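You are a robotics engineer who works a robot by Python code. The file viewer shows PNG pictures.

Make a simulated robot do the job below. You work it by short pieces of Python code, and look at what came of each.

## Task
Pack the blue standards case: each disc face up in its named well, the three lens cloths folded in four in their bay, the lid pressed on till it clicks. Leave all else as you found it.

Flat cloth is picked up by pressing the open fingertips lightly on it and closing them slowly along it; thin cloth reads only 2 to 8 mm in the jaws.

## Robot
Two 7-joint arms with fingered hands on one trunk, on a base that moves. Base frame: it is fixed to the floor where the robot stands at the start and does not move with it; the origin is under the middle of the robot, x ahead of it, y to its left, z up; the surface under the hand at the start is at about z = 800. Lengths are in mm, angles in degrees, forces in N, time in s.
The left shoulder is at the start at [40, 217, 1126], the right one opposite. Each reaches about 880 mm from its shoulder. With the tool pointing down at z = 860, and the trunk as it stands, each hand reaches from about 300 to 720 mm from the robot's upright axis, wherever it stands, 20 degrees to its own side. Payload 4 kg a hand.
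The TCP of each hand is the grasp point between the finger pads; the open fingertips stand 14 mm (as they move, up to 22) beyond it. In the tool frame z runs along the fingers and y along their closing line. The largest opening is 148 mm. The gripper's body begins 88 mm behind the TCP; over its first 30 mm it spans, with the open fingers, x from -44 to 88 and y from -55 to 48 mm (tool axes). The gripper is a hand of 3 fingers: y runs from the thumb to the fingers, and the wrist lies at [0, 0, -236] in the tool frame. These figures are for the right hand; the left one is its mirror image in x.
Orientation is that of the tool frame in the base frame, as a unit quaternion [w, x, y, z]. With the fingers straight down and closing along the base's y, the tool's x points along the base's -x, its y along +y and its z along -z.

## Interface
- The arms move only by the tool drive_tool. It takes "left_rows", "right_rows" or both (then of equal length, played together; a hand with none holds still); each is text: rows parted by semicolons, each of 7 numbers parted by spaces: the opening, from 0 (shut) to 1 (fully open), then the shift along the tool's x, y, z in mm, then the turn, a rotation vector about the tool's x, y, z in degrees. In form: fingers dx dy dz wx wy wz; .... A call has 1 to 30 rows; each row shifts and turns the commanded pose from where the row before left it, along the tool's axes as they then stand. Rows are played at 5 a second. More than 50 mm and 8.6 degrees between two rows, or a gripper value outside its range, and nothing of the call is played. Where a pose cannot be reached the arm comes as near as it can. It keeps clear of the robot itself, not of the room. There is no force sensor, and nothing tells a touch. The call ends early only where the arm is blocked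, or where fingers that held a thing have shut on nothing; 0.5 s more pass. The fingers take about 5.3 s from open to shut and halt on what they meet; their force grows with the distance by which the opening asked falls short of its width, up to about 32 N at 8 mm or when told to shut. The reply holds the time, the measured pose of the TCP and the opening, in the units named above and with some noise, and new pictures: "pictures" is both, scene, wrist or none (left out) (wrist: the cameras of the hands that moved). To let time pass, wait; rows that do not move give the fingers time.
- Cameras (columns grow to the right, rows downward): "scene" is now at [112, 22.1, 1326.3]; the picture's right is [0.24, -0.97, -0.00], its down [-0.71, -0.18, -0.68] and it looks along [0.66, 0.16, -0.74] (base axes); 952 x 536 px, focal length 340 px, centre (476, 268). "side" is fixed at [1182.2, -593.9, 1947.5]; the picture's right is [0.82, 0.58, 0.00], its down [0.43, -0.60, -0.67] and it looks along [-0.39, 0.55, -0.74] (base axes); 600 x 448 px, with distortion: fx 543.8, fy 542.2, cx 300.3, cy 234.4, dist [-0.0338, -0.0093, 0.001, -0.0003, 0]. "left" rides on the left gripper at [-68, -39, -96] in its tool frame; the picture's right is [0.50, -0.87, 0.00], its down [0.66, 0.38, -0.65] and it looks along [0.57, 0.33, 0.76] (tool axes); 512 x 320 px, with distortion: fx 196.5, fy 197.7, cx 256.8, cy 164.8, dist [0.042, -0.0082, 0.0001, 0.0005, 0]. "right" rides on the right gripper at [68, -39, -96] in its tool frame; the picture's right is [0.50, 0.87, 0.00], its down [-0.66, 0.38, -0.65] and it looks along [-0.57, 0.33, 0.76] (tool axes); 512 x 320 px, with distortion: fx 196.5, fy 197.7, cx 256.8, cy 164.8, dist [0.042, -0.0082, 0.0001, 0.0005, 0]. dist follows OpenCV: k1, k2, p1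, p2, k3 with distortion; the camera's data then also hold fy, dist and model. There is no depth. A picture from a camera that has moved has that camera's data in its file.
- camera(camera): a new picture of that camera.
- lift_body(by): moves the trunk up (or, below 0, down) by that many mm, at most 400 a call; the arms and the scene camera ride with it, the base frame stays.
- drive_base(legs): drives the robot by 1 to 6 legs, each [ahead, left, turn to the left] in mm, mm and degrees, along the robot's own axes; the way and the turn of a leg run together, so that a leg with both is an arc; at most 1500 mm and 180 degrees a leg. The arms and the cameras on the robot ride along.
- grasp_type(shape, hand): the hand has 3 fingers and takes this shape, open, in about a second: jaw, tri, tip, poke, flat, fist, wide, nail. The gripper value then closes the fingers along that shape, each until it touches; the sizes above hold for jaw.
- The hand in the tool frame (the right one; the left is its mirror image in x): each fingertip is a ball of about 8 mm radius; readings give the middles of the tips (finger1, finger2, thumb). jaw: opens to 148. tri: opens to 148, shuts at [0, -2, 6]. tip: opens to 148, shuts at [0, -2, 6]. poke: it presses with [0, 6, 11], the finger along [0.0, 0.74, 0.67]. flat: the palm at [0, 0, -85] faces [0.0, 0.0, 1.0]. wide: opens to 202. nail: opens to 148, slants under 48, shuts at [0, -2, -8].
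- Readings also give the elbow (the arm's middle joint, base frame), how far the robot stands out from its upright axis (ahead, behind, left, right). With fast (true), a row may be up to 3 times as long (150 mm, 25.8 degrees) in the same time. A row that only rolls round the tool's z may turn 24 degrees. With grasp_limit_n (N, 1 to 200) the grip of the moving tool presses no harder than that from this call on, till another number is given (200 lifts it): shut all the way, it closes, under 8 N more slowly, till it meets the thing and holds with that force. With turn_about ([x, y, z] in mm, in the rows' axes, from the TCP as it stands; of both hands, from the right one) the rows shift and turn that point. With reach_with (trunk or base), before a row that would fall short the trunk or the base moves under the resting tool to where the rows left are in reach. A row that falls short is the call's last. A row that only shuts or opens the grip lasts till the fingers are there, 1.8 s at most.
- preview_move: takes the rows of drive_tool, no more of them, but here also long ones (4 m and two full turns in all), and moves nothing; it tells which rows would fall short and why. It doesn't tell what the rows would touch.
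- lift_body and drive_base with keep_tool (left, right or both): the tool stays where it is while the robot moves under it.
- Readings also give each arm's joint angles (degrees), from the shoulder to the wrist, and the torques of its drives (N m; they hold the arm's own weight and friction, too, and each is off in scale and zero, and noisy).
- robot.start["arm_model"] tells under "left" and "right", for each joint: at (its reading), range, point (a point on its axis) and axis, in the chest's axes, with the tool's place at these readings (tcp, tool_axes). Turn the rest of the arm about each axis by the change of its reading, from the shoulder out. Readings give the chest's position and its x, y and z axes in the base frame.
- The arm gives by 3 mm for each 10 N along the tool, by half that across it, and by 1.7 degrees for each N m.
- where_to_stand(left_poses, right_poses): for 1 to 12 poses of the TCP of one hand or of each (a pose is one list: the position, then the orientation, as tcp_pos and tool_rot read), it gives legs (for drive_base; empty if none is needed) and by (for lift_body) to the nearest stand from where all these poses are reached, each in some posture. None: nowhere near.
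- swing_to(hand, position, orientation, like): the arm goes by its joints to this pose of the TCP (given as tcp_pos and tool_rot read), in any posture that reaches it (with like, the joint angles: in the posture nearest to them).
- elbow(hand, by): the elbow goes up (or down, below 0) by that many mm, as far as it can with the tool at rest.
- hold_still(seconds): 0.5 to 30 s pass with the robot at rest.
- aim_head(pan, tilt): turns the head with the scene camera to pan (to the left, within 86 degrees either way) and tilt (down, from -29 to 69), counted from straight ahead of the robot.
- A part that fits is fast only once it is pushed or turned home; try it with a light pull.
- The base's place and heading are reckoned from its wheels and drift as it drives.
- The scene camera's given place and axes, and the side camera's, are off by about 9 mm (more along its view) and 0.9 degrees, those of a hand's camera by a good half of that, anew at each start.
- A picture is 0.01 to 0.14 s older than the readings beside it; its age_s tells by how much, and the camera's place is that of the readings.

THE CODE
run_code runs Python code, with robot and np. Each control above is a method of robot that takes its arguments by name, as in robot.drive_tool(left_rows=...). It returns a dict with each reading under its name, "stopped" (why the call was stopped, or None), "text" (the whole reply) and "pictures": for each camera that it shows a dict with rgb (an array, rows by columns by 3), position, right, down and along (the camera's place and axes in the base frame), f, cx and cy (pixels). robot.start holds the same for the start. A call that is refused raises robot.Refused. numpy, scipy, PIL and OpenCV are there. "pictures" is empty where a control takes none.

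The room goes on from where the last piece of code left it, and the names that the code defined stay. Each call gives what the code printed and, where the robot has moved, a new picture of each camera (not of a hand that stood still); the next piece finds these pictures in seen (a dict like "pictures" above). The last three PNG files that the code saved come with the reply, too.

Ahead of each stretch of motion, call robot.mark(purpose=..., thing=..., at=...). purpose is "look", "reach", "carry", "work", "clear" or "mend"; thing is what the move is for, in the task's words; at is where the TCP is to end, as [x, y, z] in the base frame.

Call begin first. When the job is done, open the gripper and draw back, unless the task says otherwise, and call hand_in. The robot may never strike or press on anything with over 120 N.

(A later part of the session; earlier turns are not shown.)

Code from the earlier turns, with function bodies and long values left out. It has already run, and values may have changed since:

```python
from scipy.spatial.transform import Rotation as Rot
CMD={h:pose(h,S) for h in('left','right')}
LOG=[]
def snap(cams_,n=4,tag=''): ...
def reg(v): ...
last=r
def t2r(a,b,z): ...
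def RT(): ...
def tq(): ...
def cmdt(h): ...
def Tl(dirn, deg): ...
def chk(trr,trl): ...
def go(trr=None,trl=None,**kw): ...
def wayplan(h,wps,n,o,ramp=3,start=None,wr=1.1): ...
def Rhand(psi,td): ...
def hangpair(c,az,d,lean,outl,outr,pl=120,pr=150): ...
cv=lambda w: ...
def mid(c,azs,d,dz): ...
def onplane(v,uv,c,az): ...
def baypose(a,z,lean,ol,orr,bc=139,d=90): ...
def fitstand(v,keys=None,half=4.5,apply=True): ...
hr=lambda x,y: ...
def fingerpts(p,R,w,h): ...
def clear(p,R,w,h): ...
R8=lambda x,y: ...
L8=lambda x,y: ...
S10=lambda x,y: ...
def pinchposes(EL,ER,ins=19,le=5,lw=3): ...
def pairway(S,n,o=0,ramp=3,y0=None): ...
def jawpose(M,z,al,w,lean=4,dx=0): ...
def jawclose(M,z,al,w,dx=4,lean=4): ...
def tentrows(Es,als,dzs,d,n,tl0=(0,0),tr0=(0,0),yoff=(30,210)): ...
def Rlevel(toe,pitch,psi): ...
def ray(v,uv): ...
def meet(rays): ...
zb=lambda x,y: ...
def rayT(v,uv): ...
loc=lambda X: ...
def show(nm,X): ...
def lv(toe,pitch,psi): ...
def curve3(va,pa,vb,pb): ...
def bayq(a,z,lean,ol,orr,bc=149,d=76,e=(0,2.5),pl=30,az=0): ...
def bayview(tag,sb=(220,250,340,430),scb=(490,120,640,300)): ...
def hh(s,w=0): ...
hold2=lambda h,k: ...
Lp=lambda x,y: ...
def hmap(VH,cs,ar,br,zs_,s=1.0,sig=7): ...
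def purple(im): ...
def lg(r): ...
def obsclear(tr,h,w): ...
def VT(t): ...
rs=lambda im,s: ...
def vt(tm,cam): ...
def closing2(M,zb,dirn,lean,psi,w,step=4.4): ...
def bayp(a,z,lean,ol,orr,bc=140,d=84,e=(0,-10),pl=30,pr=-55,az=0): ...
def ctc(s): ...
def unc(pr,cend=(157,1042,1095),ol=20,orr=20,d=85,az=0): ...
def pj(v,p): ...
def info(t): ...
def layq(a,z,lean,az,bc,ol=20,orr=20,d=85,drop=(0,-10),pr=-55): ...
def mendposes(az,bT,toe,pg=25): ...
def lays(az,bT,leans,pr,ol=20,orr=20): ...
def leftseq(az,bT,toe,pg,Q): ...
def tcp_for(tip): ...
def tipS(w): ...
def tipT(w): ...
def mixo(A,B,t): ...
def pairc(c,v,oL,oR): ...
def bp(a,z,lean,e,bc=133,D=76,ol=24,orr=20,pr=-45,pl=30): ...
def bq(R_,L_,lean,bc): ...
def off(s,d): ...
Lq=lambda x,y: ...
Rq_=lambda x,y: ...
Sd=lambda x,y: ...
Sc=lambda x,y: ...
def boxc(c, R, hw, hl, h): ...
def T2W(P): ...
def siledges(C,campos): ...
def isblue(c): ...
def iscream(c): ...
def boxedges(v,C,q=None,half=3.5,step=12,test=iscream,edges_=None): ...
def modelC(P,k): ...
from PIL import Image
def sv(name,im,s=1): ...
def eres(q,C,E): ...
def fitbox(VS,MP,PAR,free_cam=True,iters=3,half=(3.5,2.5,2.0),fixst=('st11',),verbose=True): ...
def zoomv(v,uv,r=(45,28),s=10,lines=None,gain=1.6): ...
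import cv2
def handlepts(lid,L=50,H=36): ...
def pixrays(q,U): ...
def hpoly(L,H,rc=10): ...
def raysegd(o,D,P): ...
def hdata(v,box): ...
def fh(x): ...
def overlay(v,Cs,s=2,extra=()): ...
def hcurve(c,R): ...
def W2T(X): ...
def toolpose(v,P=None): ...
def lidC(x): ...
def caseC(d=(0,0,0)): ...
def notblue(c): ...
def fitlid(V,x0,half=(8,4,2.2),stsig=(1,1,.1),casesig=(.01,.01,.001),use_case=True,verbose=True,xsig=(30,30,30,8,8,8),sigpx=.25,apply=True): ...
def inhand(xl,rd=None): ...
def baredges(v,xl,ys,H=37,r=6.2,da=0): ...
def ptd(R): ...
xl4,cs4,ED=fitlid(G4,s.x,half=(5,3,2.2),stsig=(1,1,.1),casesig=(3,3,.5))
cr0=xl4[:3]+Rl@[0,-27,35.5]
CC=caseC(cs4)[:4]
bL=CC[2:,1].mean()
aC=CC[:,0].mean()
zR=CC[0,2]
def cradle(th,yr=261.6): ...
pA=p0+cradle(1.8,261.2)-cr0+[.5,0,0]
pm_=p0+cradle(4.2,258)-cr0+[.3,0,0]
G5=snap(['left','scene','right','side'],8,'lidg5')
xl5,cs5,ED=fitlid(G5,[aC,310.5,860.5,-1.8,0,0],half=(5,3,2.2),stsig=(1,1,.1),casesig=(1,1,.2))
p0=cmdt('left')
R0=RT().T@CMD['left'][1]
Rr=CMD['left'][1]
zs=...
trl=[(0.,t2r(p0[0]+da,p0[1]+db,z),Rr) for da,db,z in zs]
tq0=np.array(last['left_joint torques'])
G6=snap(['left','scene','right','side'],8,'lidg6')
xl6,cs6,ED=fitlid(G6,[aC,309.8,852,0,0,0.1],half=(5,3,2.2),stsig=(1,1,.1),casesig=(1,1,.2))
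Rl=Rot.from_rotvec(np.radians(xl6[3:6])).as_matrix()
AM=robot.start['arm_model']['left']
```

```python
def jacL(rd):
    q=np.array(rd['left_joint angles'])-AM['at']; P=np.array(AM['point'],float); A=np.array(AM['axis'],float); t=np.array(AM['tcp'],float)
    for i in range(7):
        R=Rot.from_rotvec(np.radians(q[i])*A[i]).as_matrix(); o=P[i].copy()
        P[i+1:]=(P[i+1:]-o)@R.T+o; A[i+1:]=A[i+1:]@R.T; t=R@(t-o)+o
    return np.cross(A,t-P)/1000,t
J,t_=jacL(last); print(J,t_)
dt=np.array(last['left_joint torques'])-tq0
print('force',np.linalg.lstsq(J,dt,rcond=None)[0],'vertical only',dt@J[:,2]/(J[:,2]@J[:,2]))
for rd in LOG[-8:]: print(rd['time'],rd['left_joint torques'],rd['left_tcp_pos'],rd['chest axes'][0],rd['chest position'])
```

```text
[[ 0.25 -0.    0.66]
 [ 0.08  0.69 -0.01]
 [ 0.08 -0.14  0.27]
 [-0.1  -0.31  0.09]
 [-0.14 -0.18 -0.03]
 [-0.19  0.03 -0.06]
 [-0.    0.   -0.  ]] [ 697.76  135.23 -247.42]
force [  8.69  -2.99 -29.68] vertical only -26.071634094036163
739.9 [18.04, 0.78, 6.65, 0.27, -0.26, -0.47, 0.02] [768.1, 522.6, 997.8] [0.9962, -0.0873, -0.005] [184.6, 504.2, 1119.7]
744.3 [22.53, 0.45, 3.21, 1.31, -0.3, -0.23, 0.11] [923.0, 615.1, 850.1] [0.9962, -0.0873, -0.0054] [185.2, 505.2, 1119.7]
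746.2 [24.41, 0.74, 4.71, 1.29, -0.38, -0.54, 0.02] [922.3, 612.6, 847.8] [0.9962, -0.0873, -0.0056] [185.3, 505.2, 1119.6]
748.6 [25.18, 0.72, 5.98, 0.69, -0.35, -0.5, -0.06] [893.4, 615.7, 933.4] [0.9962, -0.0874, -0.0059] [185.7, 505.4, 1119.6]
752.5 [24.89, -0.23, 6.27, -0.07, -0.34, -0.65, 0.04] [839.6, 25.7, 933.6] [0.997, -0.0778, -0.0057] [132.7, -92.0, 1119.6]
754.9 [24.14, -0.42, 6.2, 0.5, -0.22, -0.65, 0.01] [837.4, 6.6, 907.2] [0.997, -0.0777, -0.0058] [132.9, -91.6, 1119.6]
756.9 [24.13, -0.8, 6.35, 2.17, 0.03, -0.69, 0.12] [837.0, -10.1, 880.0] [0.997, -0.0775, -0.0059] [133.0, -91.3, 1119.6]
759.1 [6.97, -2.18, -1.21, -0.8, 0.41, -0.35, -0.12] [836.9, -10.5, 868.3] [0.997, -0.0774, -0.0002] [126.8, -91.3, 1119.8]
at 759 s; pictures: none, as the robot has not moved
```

```python
p0=cmdt('left'); Rr=CMD['left'][1]
zs=[(-.3,0,853),(-.8,0,859),(-1.4,0,865),(-1.8,0,869.5),(-1.9,0,872.5),(-1.9,0,874.5)]
trl=[(0.,t2r(p0[0]+da,p0[1]+db,z),Rr) for da,db,z in zs]
robot.mark(purpose='work',thing='lid',at=[float(x) for x in trl[-1][1]])
try: r=go(None,trl)
except RuntimeError as e: print(e)
print(last['time'],last['left_grip_width'],last['left_fingertips'],last['left_joint torques'],np.array(last['left_joint torques'])-tq0,last['chest position'],last['chest axes'][0])
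G7=snap(['left','scene','right','side'],8,'lidg7')
for v in G7.values(): reg(v)
xl7,cs7,ED=fitlid(G7,[aC,309.8,854,-.4,0,0.3],half=(5,3,2.2),stsig=(1,1,.1),casesig=(1,1,.2))
Rl=Rot.from_rotvec(np.radians(xl7[3:6])).as_matrix(); print('rim corners in lid frame',(caseC(cs7)[:4]-xl7[:3])@Rl); print(inhand(xl7),cmdt('left'))
Image.fromarray(np.hstack([zoomv(G['right'],(205,70),r=(28,30),s=7) for G in(G5,G6,G7)])).save('a1.png')
Image.fromarray(np.hstack([zoomv(G['scene'],(585,268),r=(25,20),s=8) for G in(G5,G6,G7)])).save('a2.png')
Image.fromarray(np.hstack([zoomv(G['side'],(255,400),r=(42,40),s=5) for G in(G5,G6,G7)])).save('a3.png')
```

```text
left t 760.6 tcp [837.4  -9.7 870.7] err [ 0.33  0.95 -3.8 ] [-0.   0.3  0.1] w 10.1 tips [[-6.3, -1.1, 2.6], [4.2, -0.2, 4.5], [0.5, -8.8, 1.1]] q [82, 18, -76, 58, -140, 97, 0]
["left joints allow a turn about the tool's z of: [180.0, -180.0]"]
760.6 10.1 [[-6.3, -1.1, 2.6], [4.2, -0.2, 4.5], [0.5, -8.8, 1.1]] [28.78, -0.38, 7.86, 2.38, -0.17, -0.91, 0.02] [ 4.65  0.42  1.51  0.21 -0.2  -0.22 -0.1 ] [133.8, -91.4, 1119.5] [0.997, -0.0777, -0.0066]
lid [440.63 310.45 852.05   0.05  -0.16   0.45] +- [0.22 0.41 0.43 0.06 0.08 0.04]
stand [-4.4   2.29  0.62] case shift [ 1.24 -0.29 -0.03]
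v_left_lidg7 [-0.91 -1.24 -1.61  0.03  0.1   0.  ]
v_scene_lidg7 [ 0.14  0.18 -0.2  -0.02  0.04  0.06]
v_right_lidg7 [-0.69  0.25  0.55  0.01 -0.08  0.03]
left_lidg7 lid {(0, 1): (7, 0.12, 0.15), (1, 2): (29, -0.02, 0.05), (0, 3): (24, -0.02, 0.07)}
left_lidg7 case {}
scene_lidg7 lid {(0, 1): (16, -0.03, 0.14), (1, 2): (46, -0.01, 0.04), (2, 3): (4, -1.17, 0.87), (4, 7): (21, 0.02, 0.12)}
scene_lidg7 case {(4, 7): (37, -0.01, 0.07), (0, 4): (2, 0.0, 0.0), (3, 7): (2, 0.49, 0.03)}
right_lidg7 lid {(0, 1): (13, -0.03, 0.1), (1, 2): (33, 0.01, 0.08), (2, 3): (6, -0.01, 0.06)}
right_lidg7 case {(4, 7): (15, 0.05, 0.11), (0, 4): (1, 0.14, 0.0)}
side_lidg7 lid {(2, 3): (22, 0.03, 0.03), (0, 3): (51, 0.01, 0.06), (5, 6): (5, -0.04, 0.88), (4, 5): (10, 1.76, 0.19)}
side_lidg7 case {}
rim corners in lid frame [[ -90.58 -261.88   -1.91]
 [  87.59 -263.09   -2.41]
 [  91.15  260.08   -2.88]
 [ -87.02  261.29   -2.37]]
(array([-24.23,  -3.96, -16.36]), array([[-0.15, -0.99, -0.  ],
       [-0.95,  0.15, -0.28],
       [ 0.28, -0.04, -0.96]])) [437.67 285.37 874.5 ]
at 761 s; pictures: scene, right, side, a1.png, a2.png, a3.png
```

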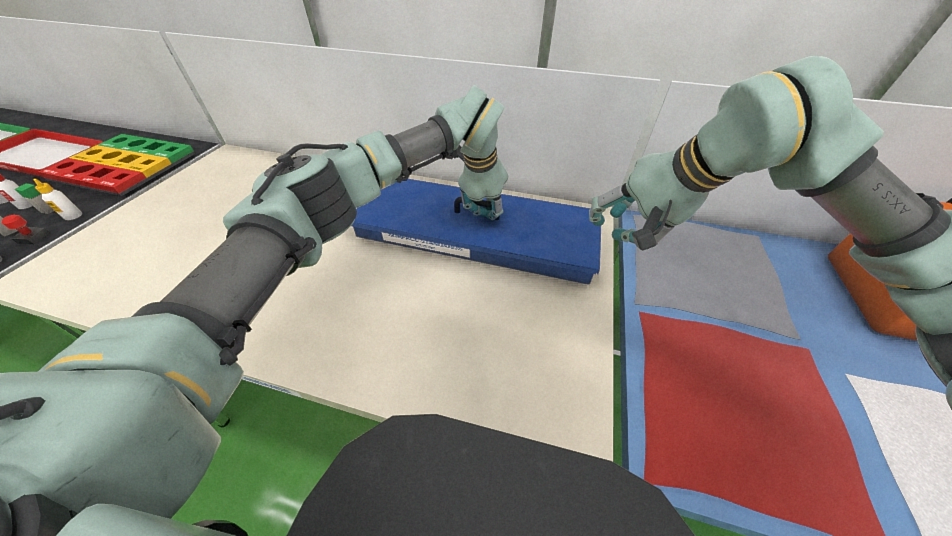

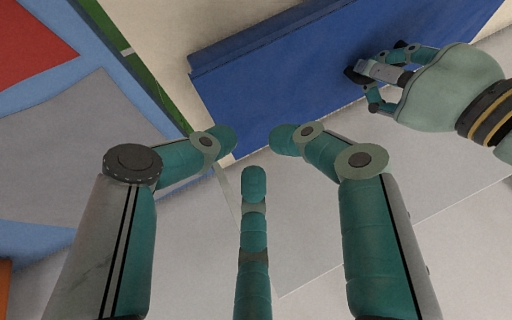

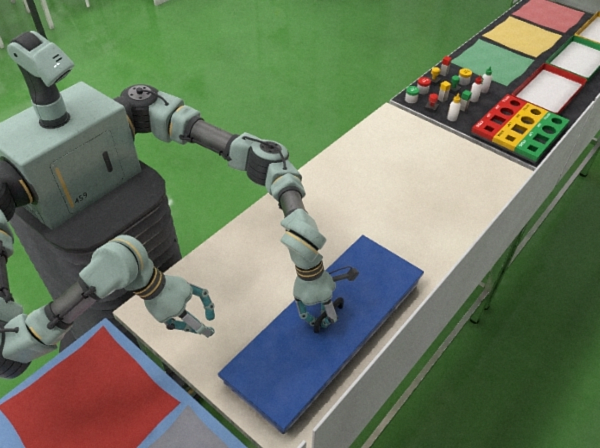

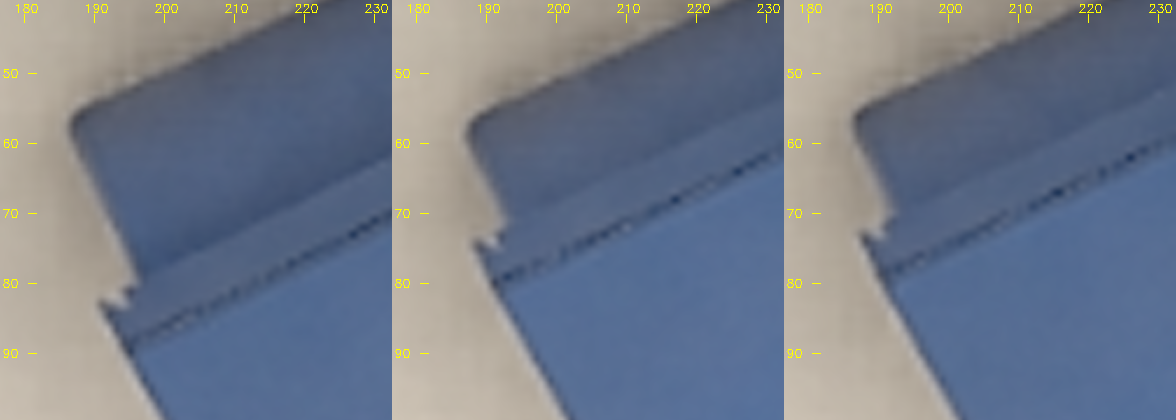

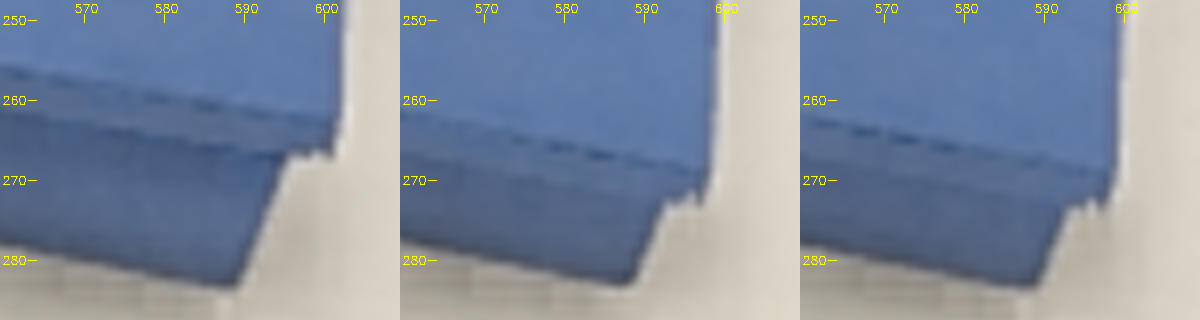

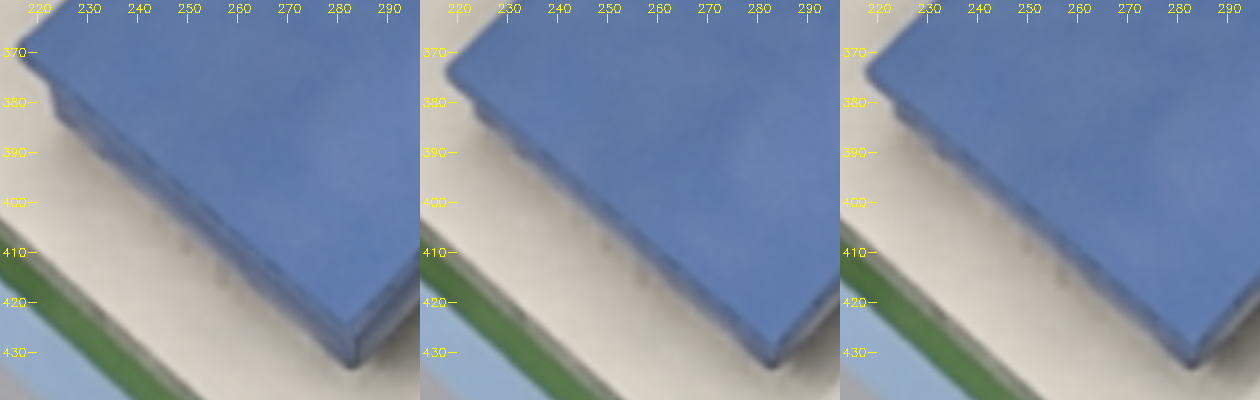

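```python
p0=cmdt('left'); Rr=CMD['left'][1]; R0=RT().T@Rr; o=52/148
pe=np.array([335,305,1010.])
robot.mark(purpose='clear',thing='lid handle',at=[float(x) for x in t2r(*pe)])
p1=p0+R0@[-1.5,1.0,-14]; p2=p0+R0@[-3,1.5,-45]
trl=[(o,CMD['left'][0].copy(),Rr)]+wayplan('left',[(p1,)+ptd(R0),(p2,)+ptd(R0),(pe,)+ptd(Tl(180,8)@R0)],13,o)
chk(None,trl)
r=go(None,trl)
G8=snap(['left','scene','right','side'],12,'lidg8')
for v in G8.values(): reg(v)
print(last['time'],last['left_grip_width'],last['right_grip_width'])
xl8,cs8,ED=fitlid(G8,xl7,half=(4,3,2.2),stsig=(1,1,.1),casesig=(1,1,.2))
Rl=Rot.from_rotvec(np.radians(xl8[3:6])).as_matrix(); print('rim corners in lid frame',(caseC(cs8)[:4]-xl8[:3])@Rl)
sv('a1.png',G8['scene']['rgb'][120:310,320:630],4)
sv('a2.png',G8['left']['rgb'],2)
sv('a3.png',G8['side']['rgb'][210:448,200:450],4)
```

```text
left max step 17.7 max turn 1.5 14
left t 765.3 tcp [ 737.3   19.3 1008.9] err [ 0.33 -0.17 -1.1 ] [ 0.2 -0.   0. ] w 52.1 tips [[-28.8, 16.3, 5.6], [29.6, 16.9, 6.8], [-0.3, -33.6, 6.6]] q [93, 34, -75, 98, -143, 113, 14]
["left joints allow a turn about the tool's z of: [200.0, -170.0]"]
765.3 52.1 24.9
lid [440.48 310.77 851.64   0.06  -0.12   0.45] +- [0.2  0.4  0.41 0.06 0.07 0.04]
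stand [-4.76  2.27  0.6 ] case shift [ 0.6  -0.02 -0.01]
v_left_lidg8 [-0.43  1.42 -2.49 -0.12  0.1  -0.07]
v_scene_lidg8 [ 0.06  0.09  0.42 -0.03  0.01  0.05]
v_right_lidg8 [-0.21 -0.29  0.59  0.02 -0.09  0.  ]
left_lidg8 lid {(1, 2): (28, -0.01, 0.04), (4, 7): (48, -0.01, 0.08)}
left_lidg8 case {}
scene_lidg8 lid {(0, 1): (17, -0.01, 0.17), (1, 2): (52, 0.0, 0.05), (2, 3): (22, 0.01, 0.11), (4, 7): (25, 0.04, 0.06)}
scene_lidg8 case {(4, 7): (37, -0.02, 0.07), (0, 4): (2, 0.01, 0.0), (3, 7): (2, 0.25, 0.02)}
right_lidg8 lid {(0, 1): (13, -0.0, 0.08), (1, 2): (55, 0.01, 0.05), (2, 3): (6, 0.01, 0.04)}
right_lidg8 case {(4, 7): (11, 0.01, 0.09), (0, 4): (1, 0.12, 0.0)}
side_lidg8 lid {(2, 3): (22, 0.02, 0.03), (0, 3): (65, 0.01, 0.06), (5, 6): (5, -0.05, 0.89), (4, 5): (9, 1.85, 0.19)}
side_lidg8 case {}
rim corners in lid frame [[ -91.   -261.95   -1.54]
 [  87.18 -263.11   -1.9 ]
 [  90.58  260.06   -2.41]
 [ -87.59  261.22   -2.05]]
at 765 s; pictures: scene, left, side, a1.png, a2.png, a3.png
```

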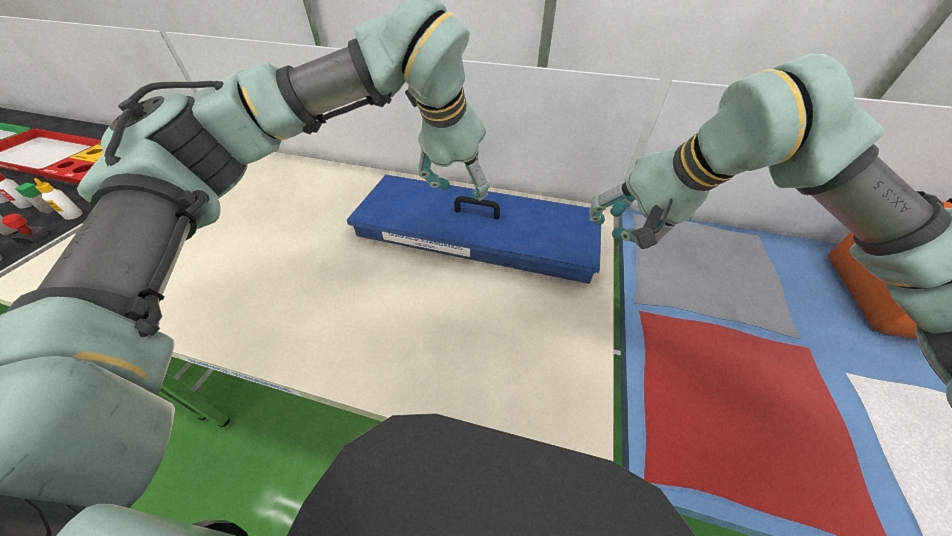

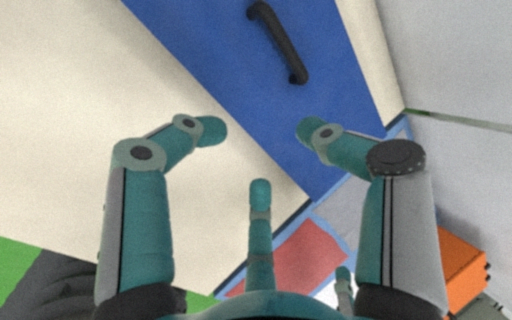

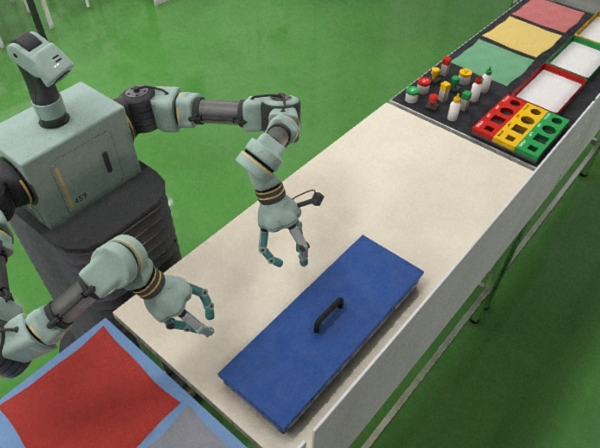

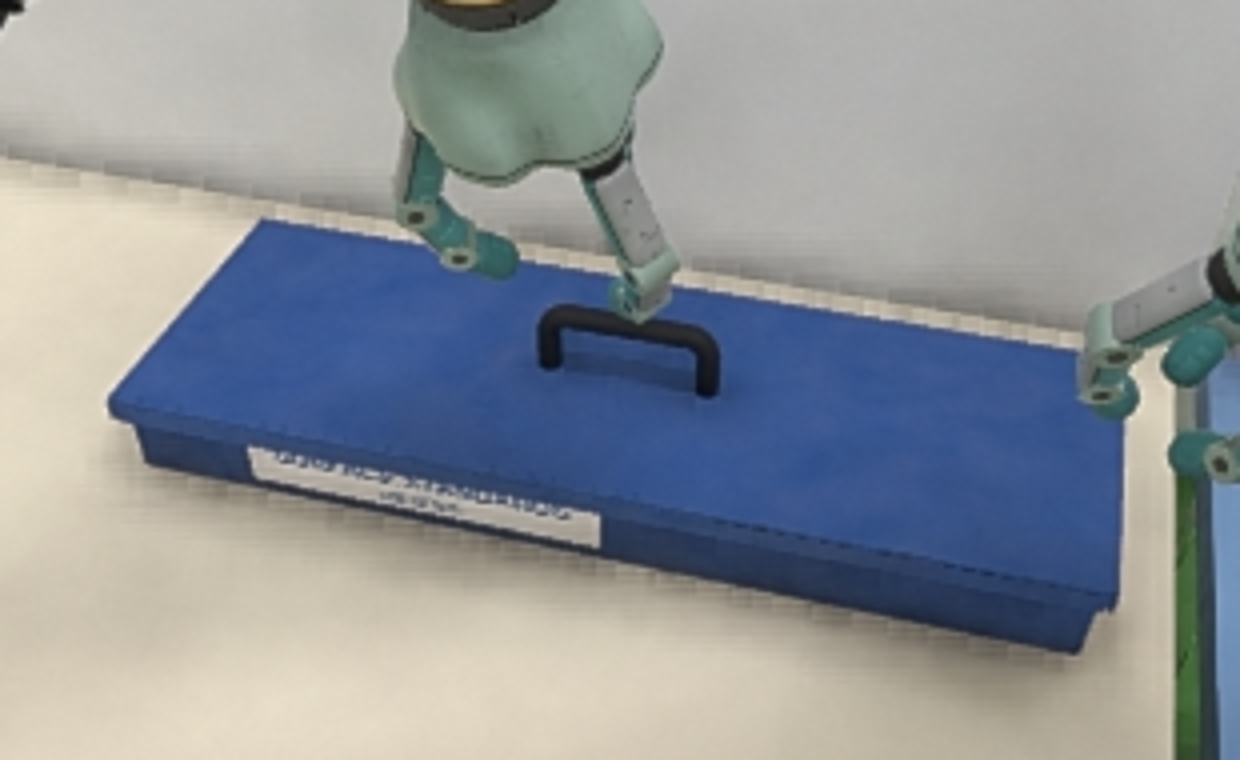

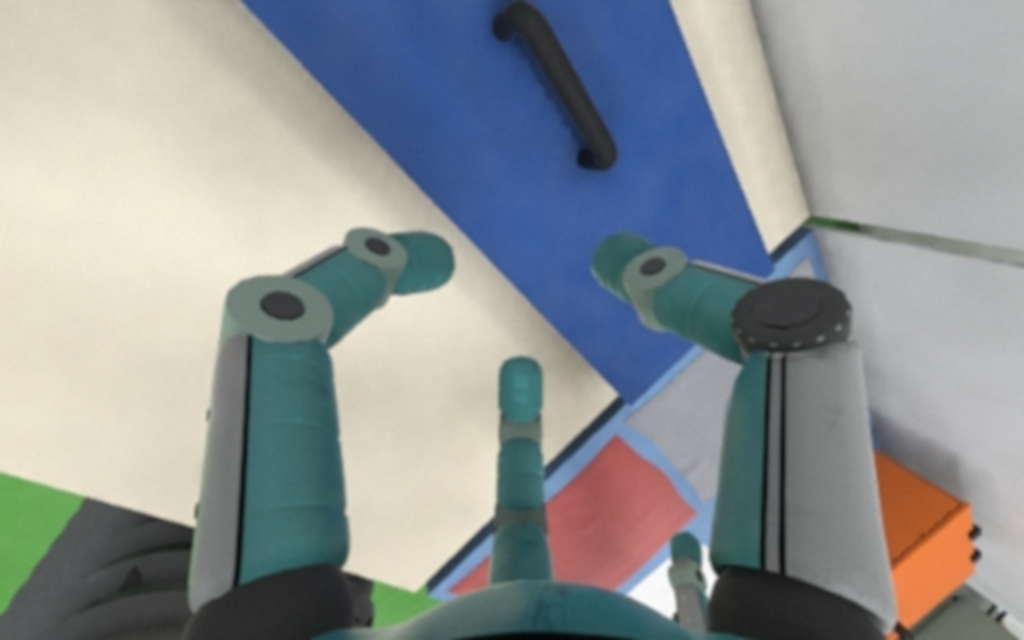

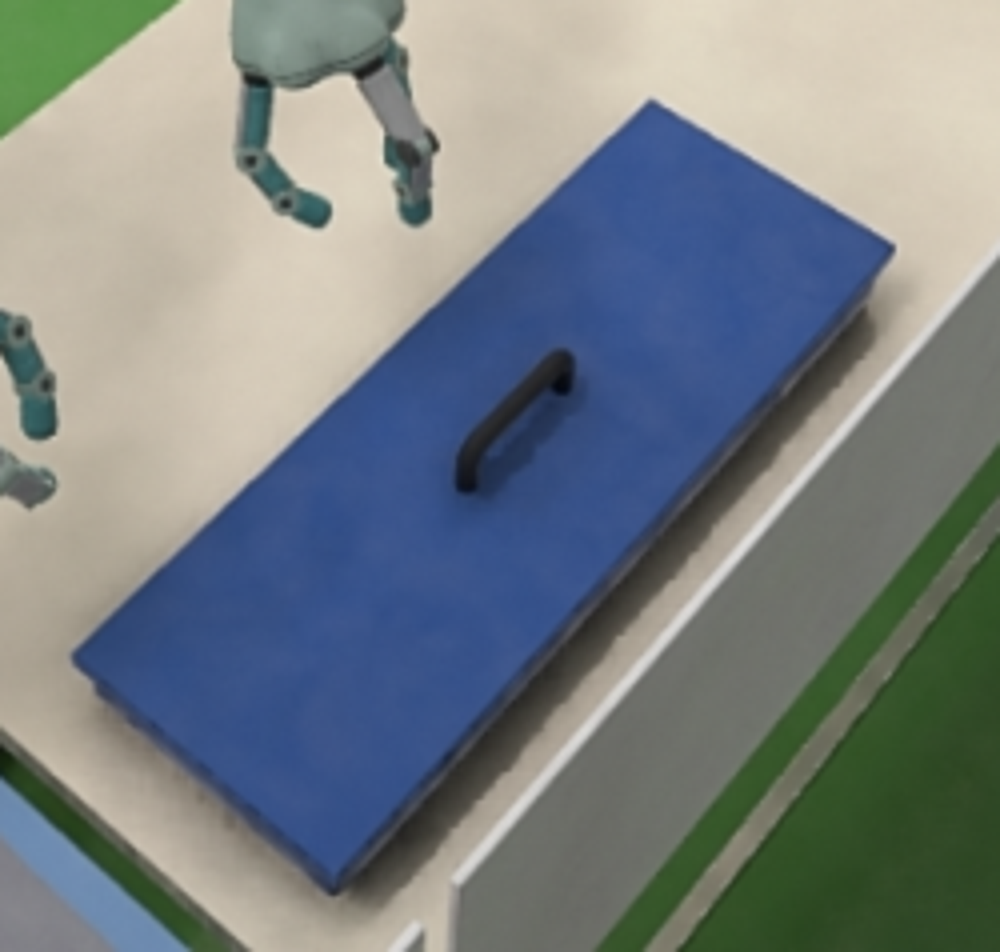

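```python
a=robot.start['pictures']['side']['rgb'].astype(np.float32); b=G8['side']['f32']
g=np.median(b.reshape(-1,3),0)/np.median(a.reshape(-1,3),0)
d=np.abs(cv2.GaussianBlur(a*g,(0,0),1.2)-cv2.GaussianBlur(b,(0,0),1.2)).max(2)
sv('a1.png',np.hstack([a,b]),1); sv('a2.png',np.repeat(np.clip(d*5,0,255)[...,None],3,2),1.5)
print(last['left_grip_width'],last['right_grip_width'],cmdt('left'),cmdt('right'))
```

```text
52.1 24.9 [ 334.7   304.77 1010.  ] [308.9   56.73 997.  ]
at 765 s; pictures: a1.png, a2.png
```

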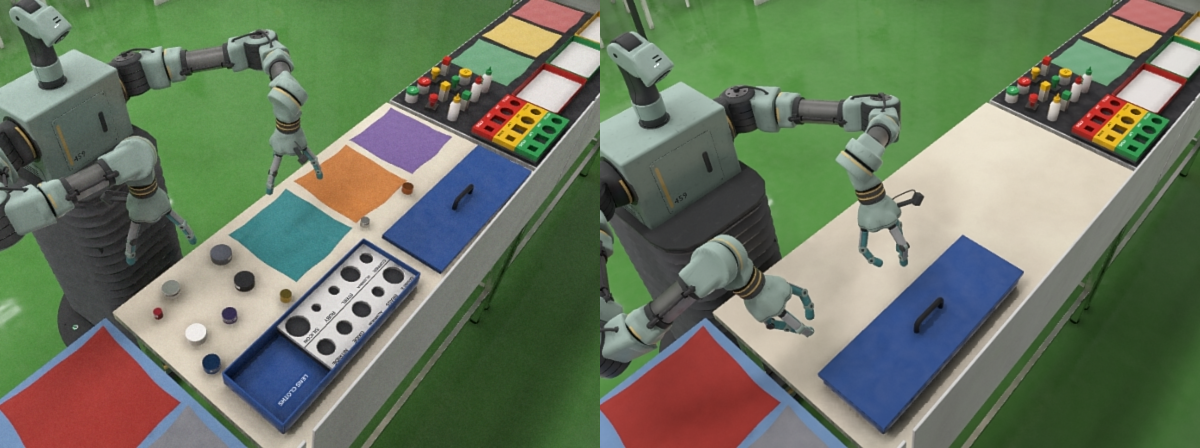

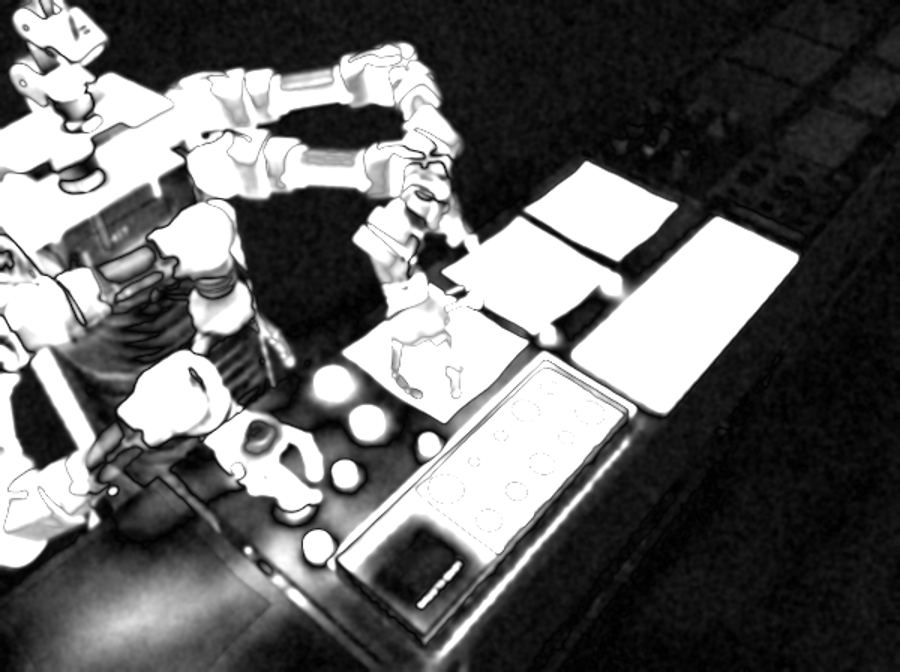

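Request:
hand_in()

```text
Handed in.
```

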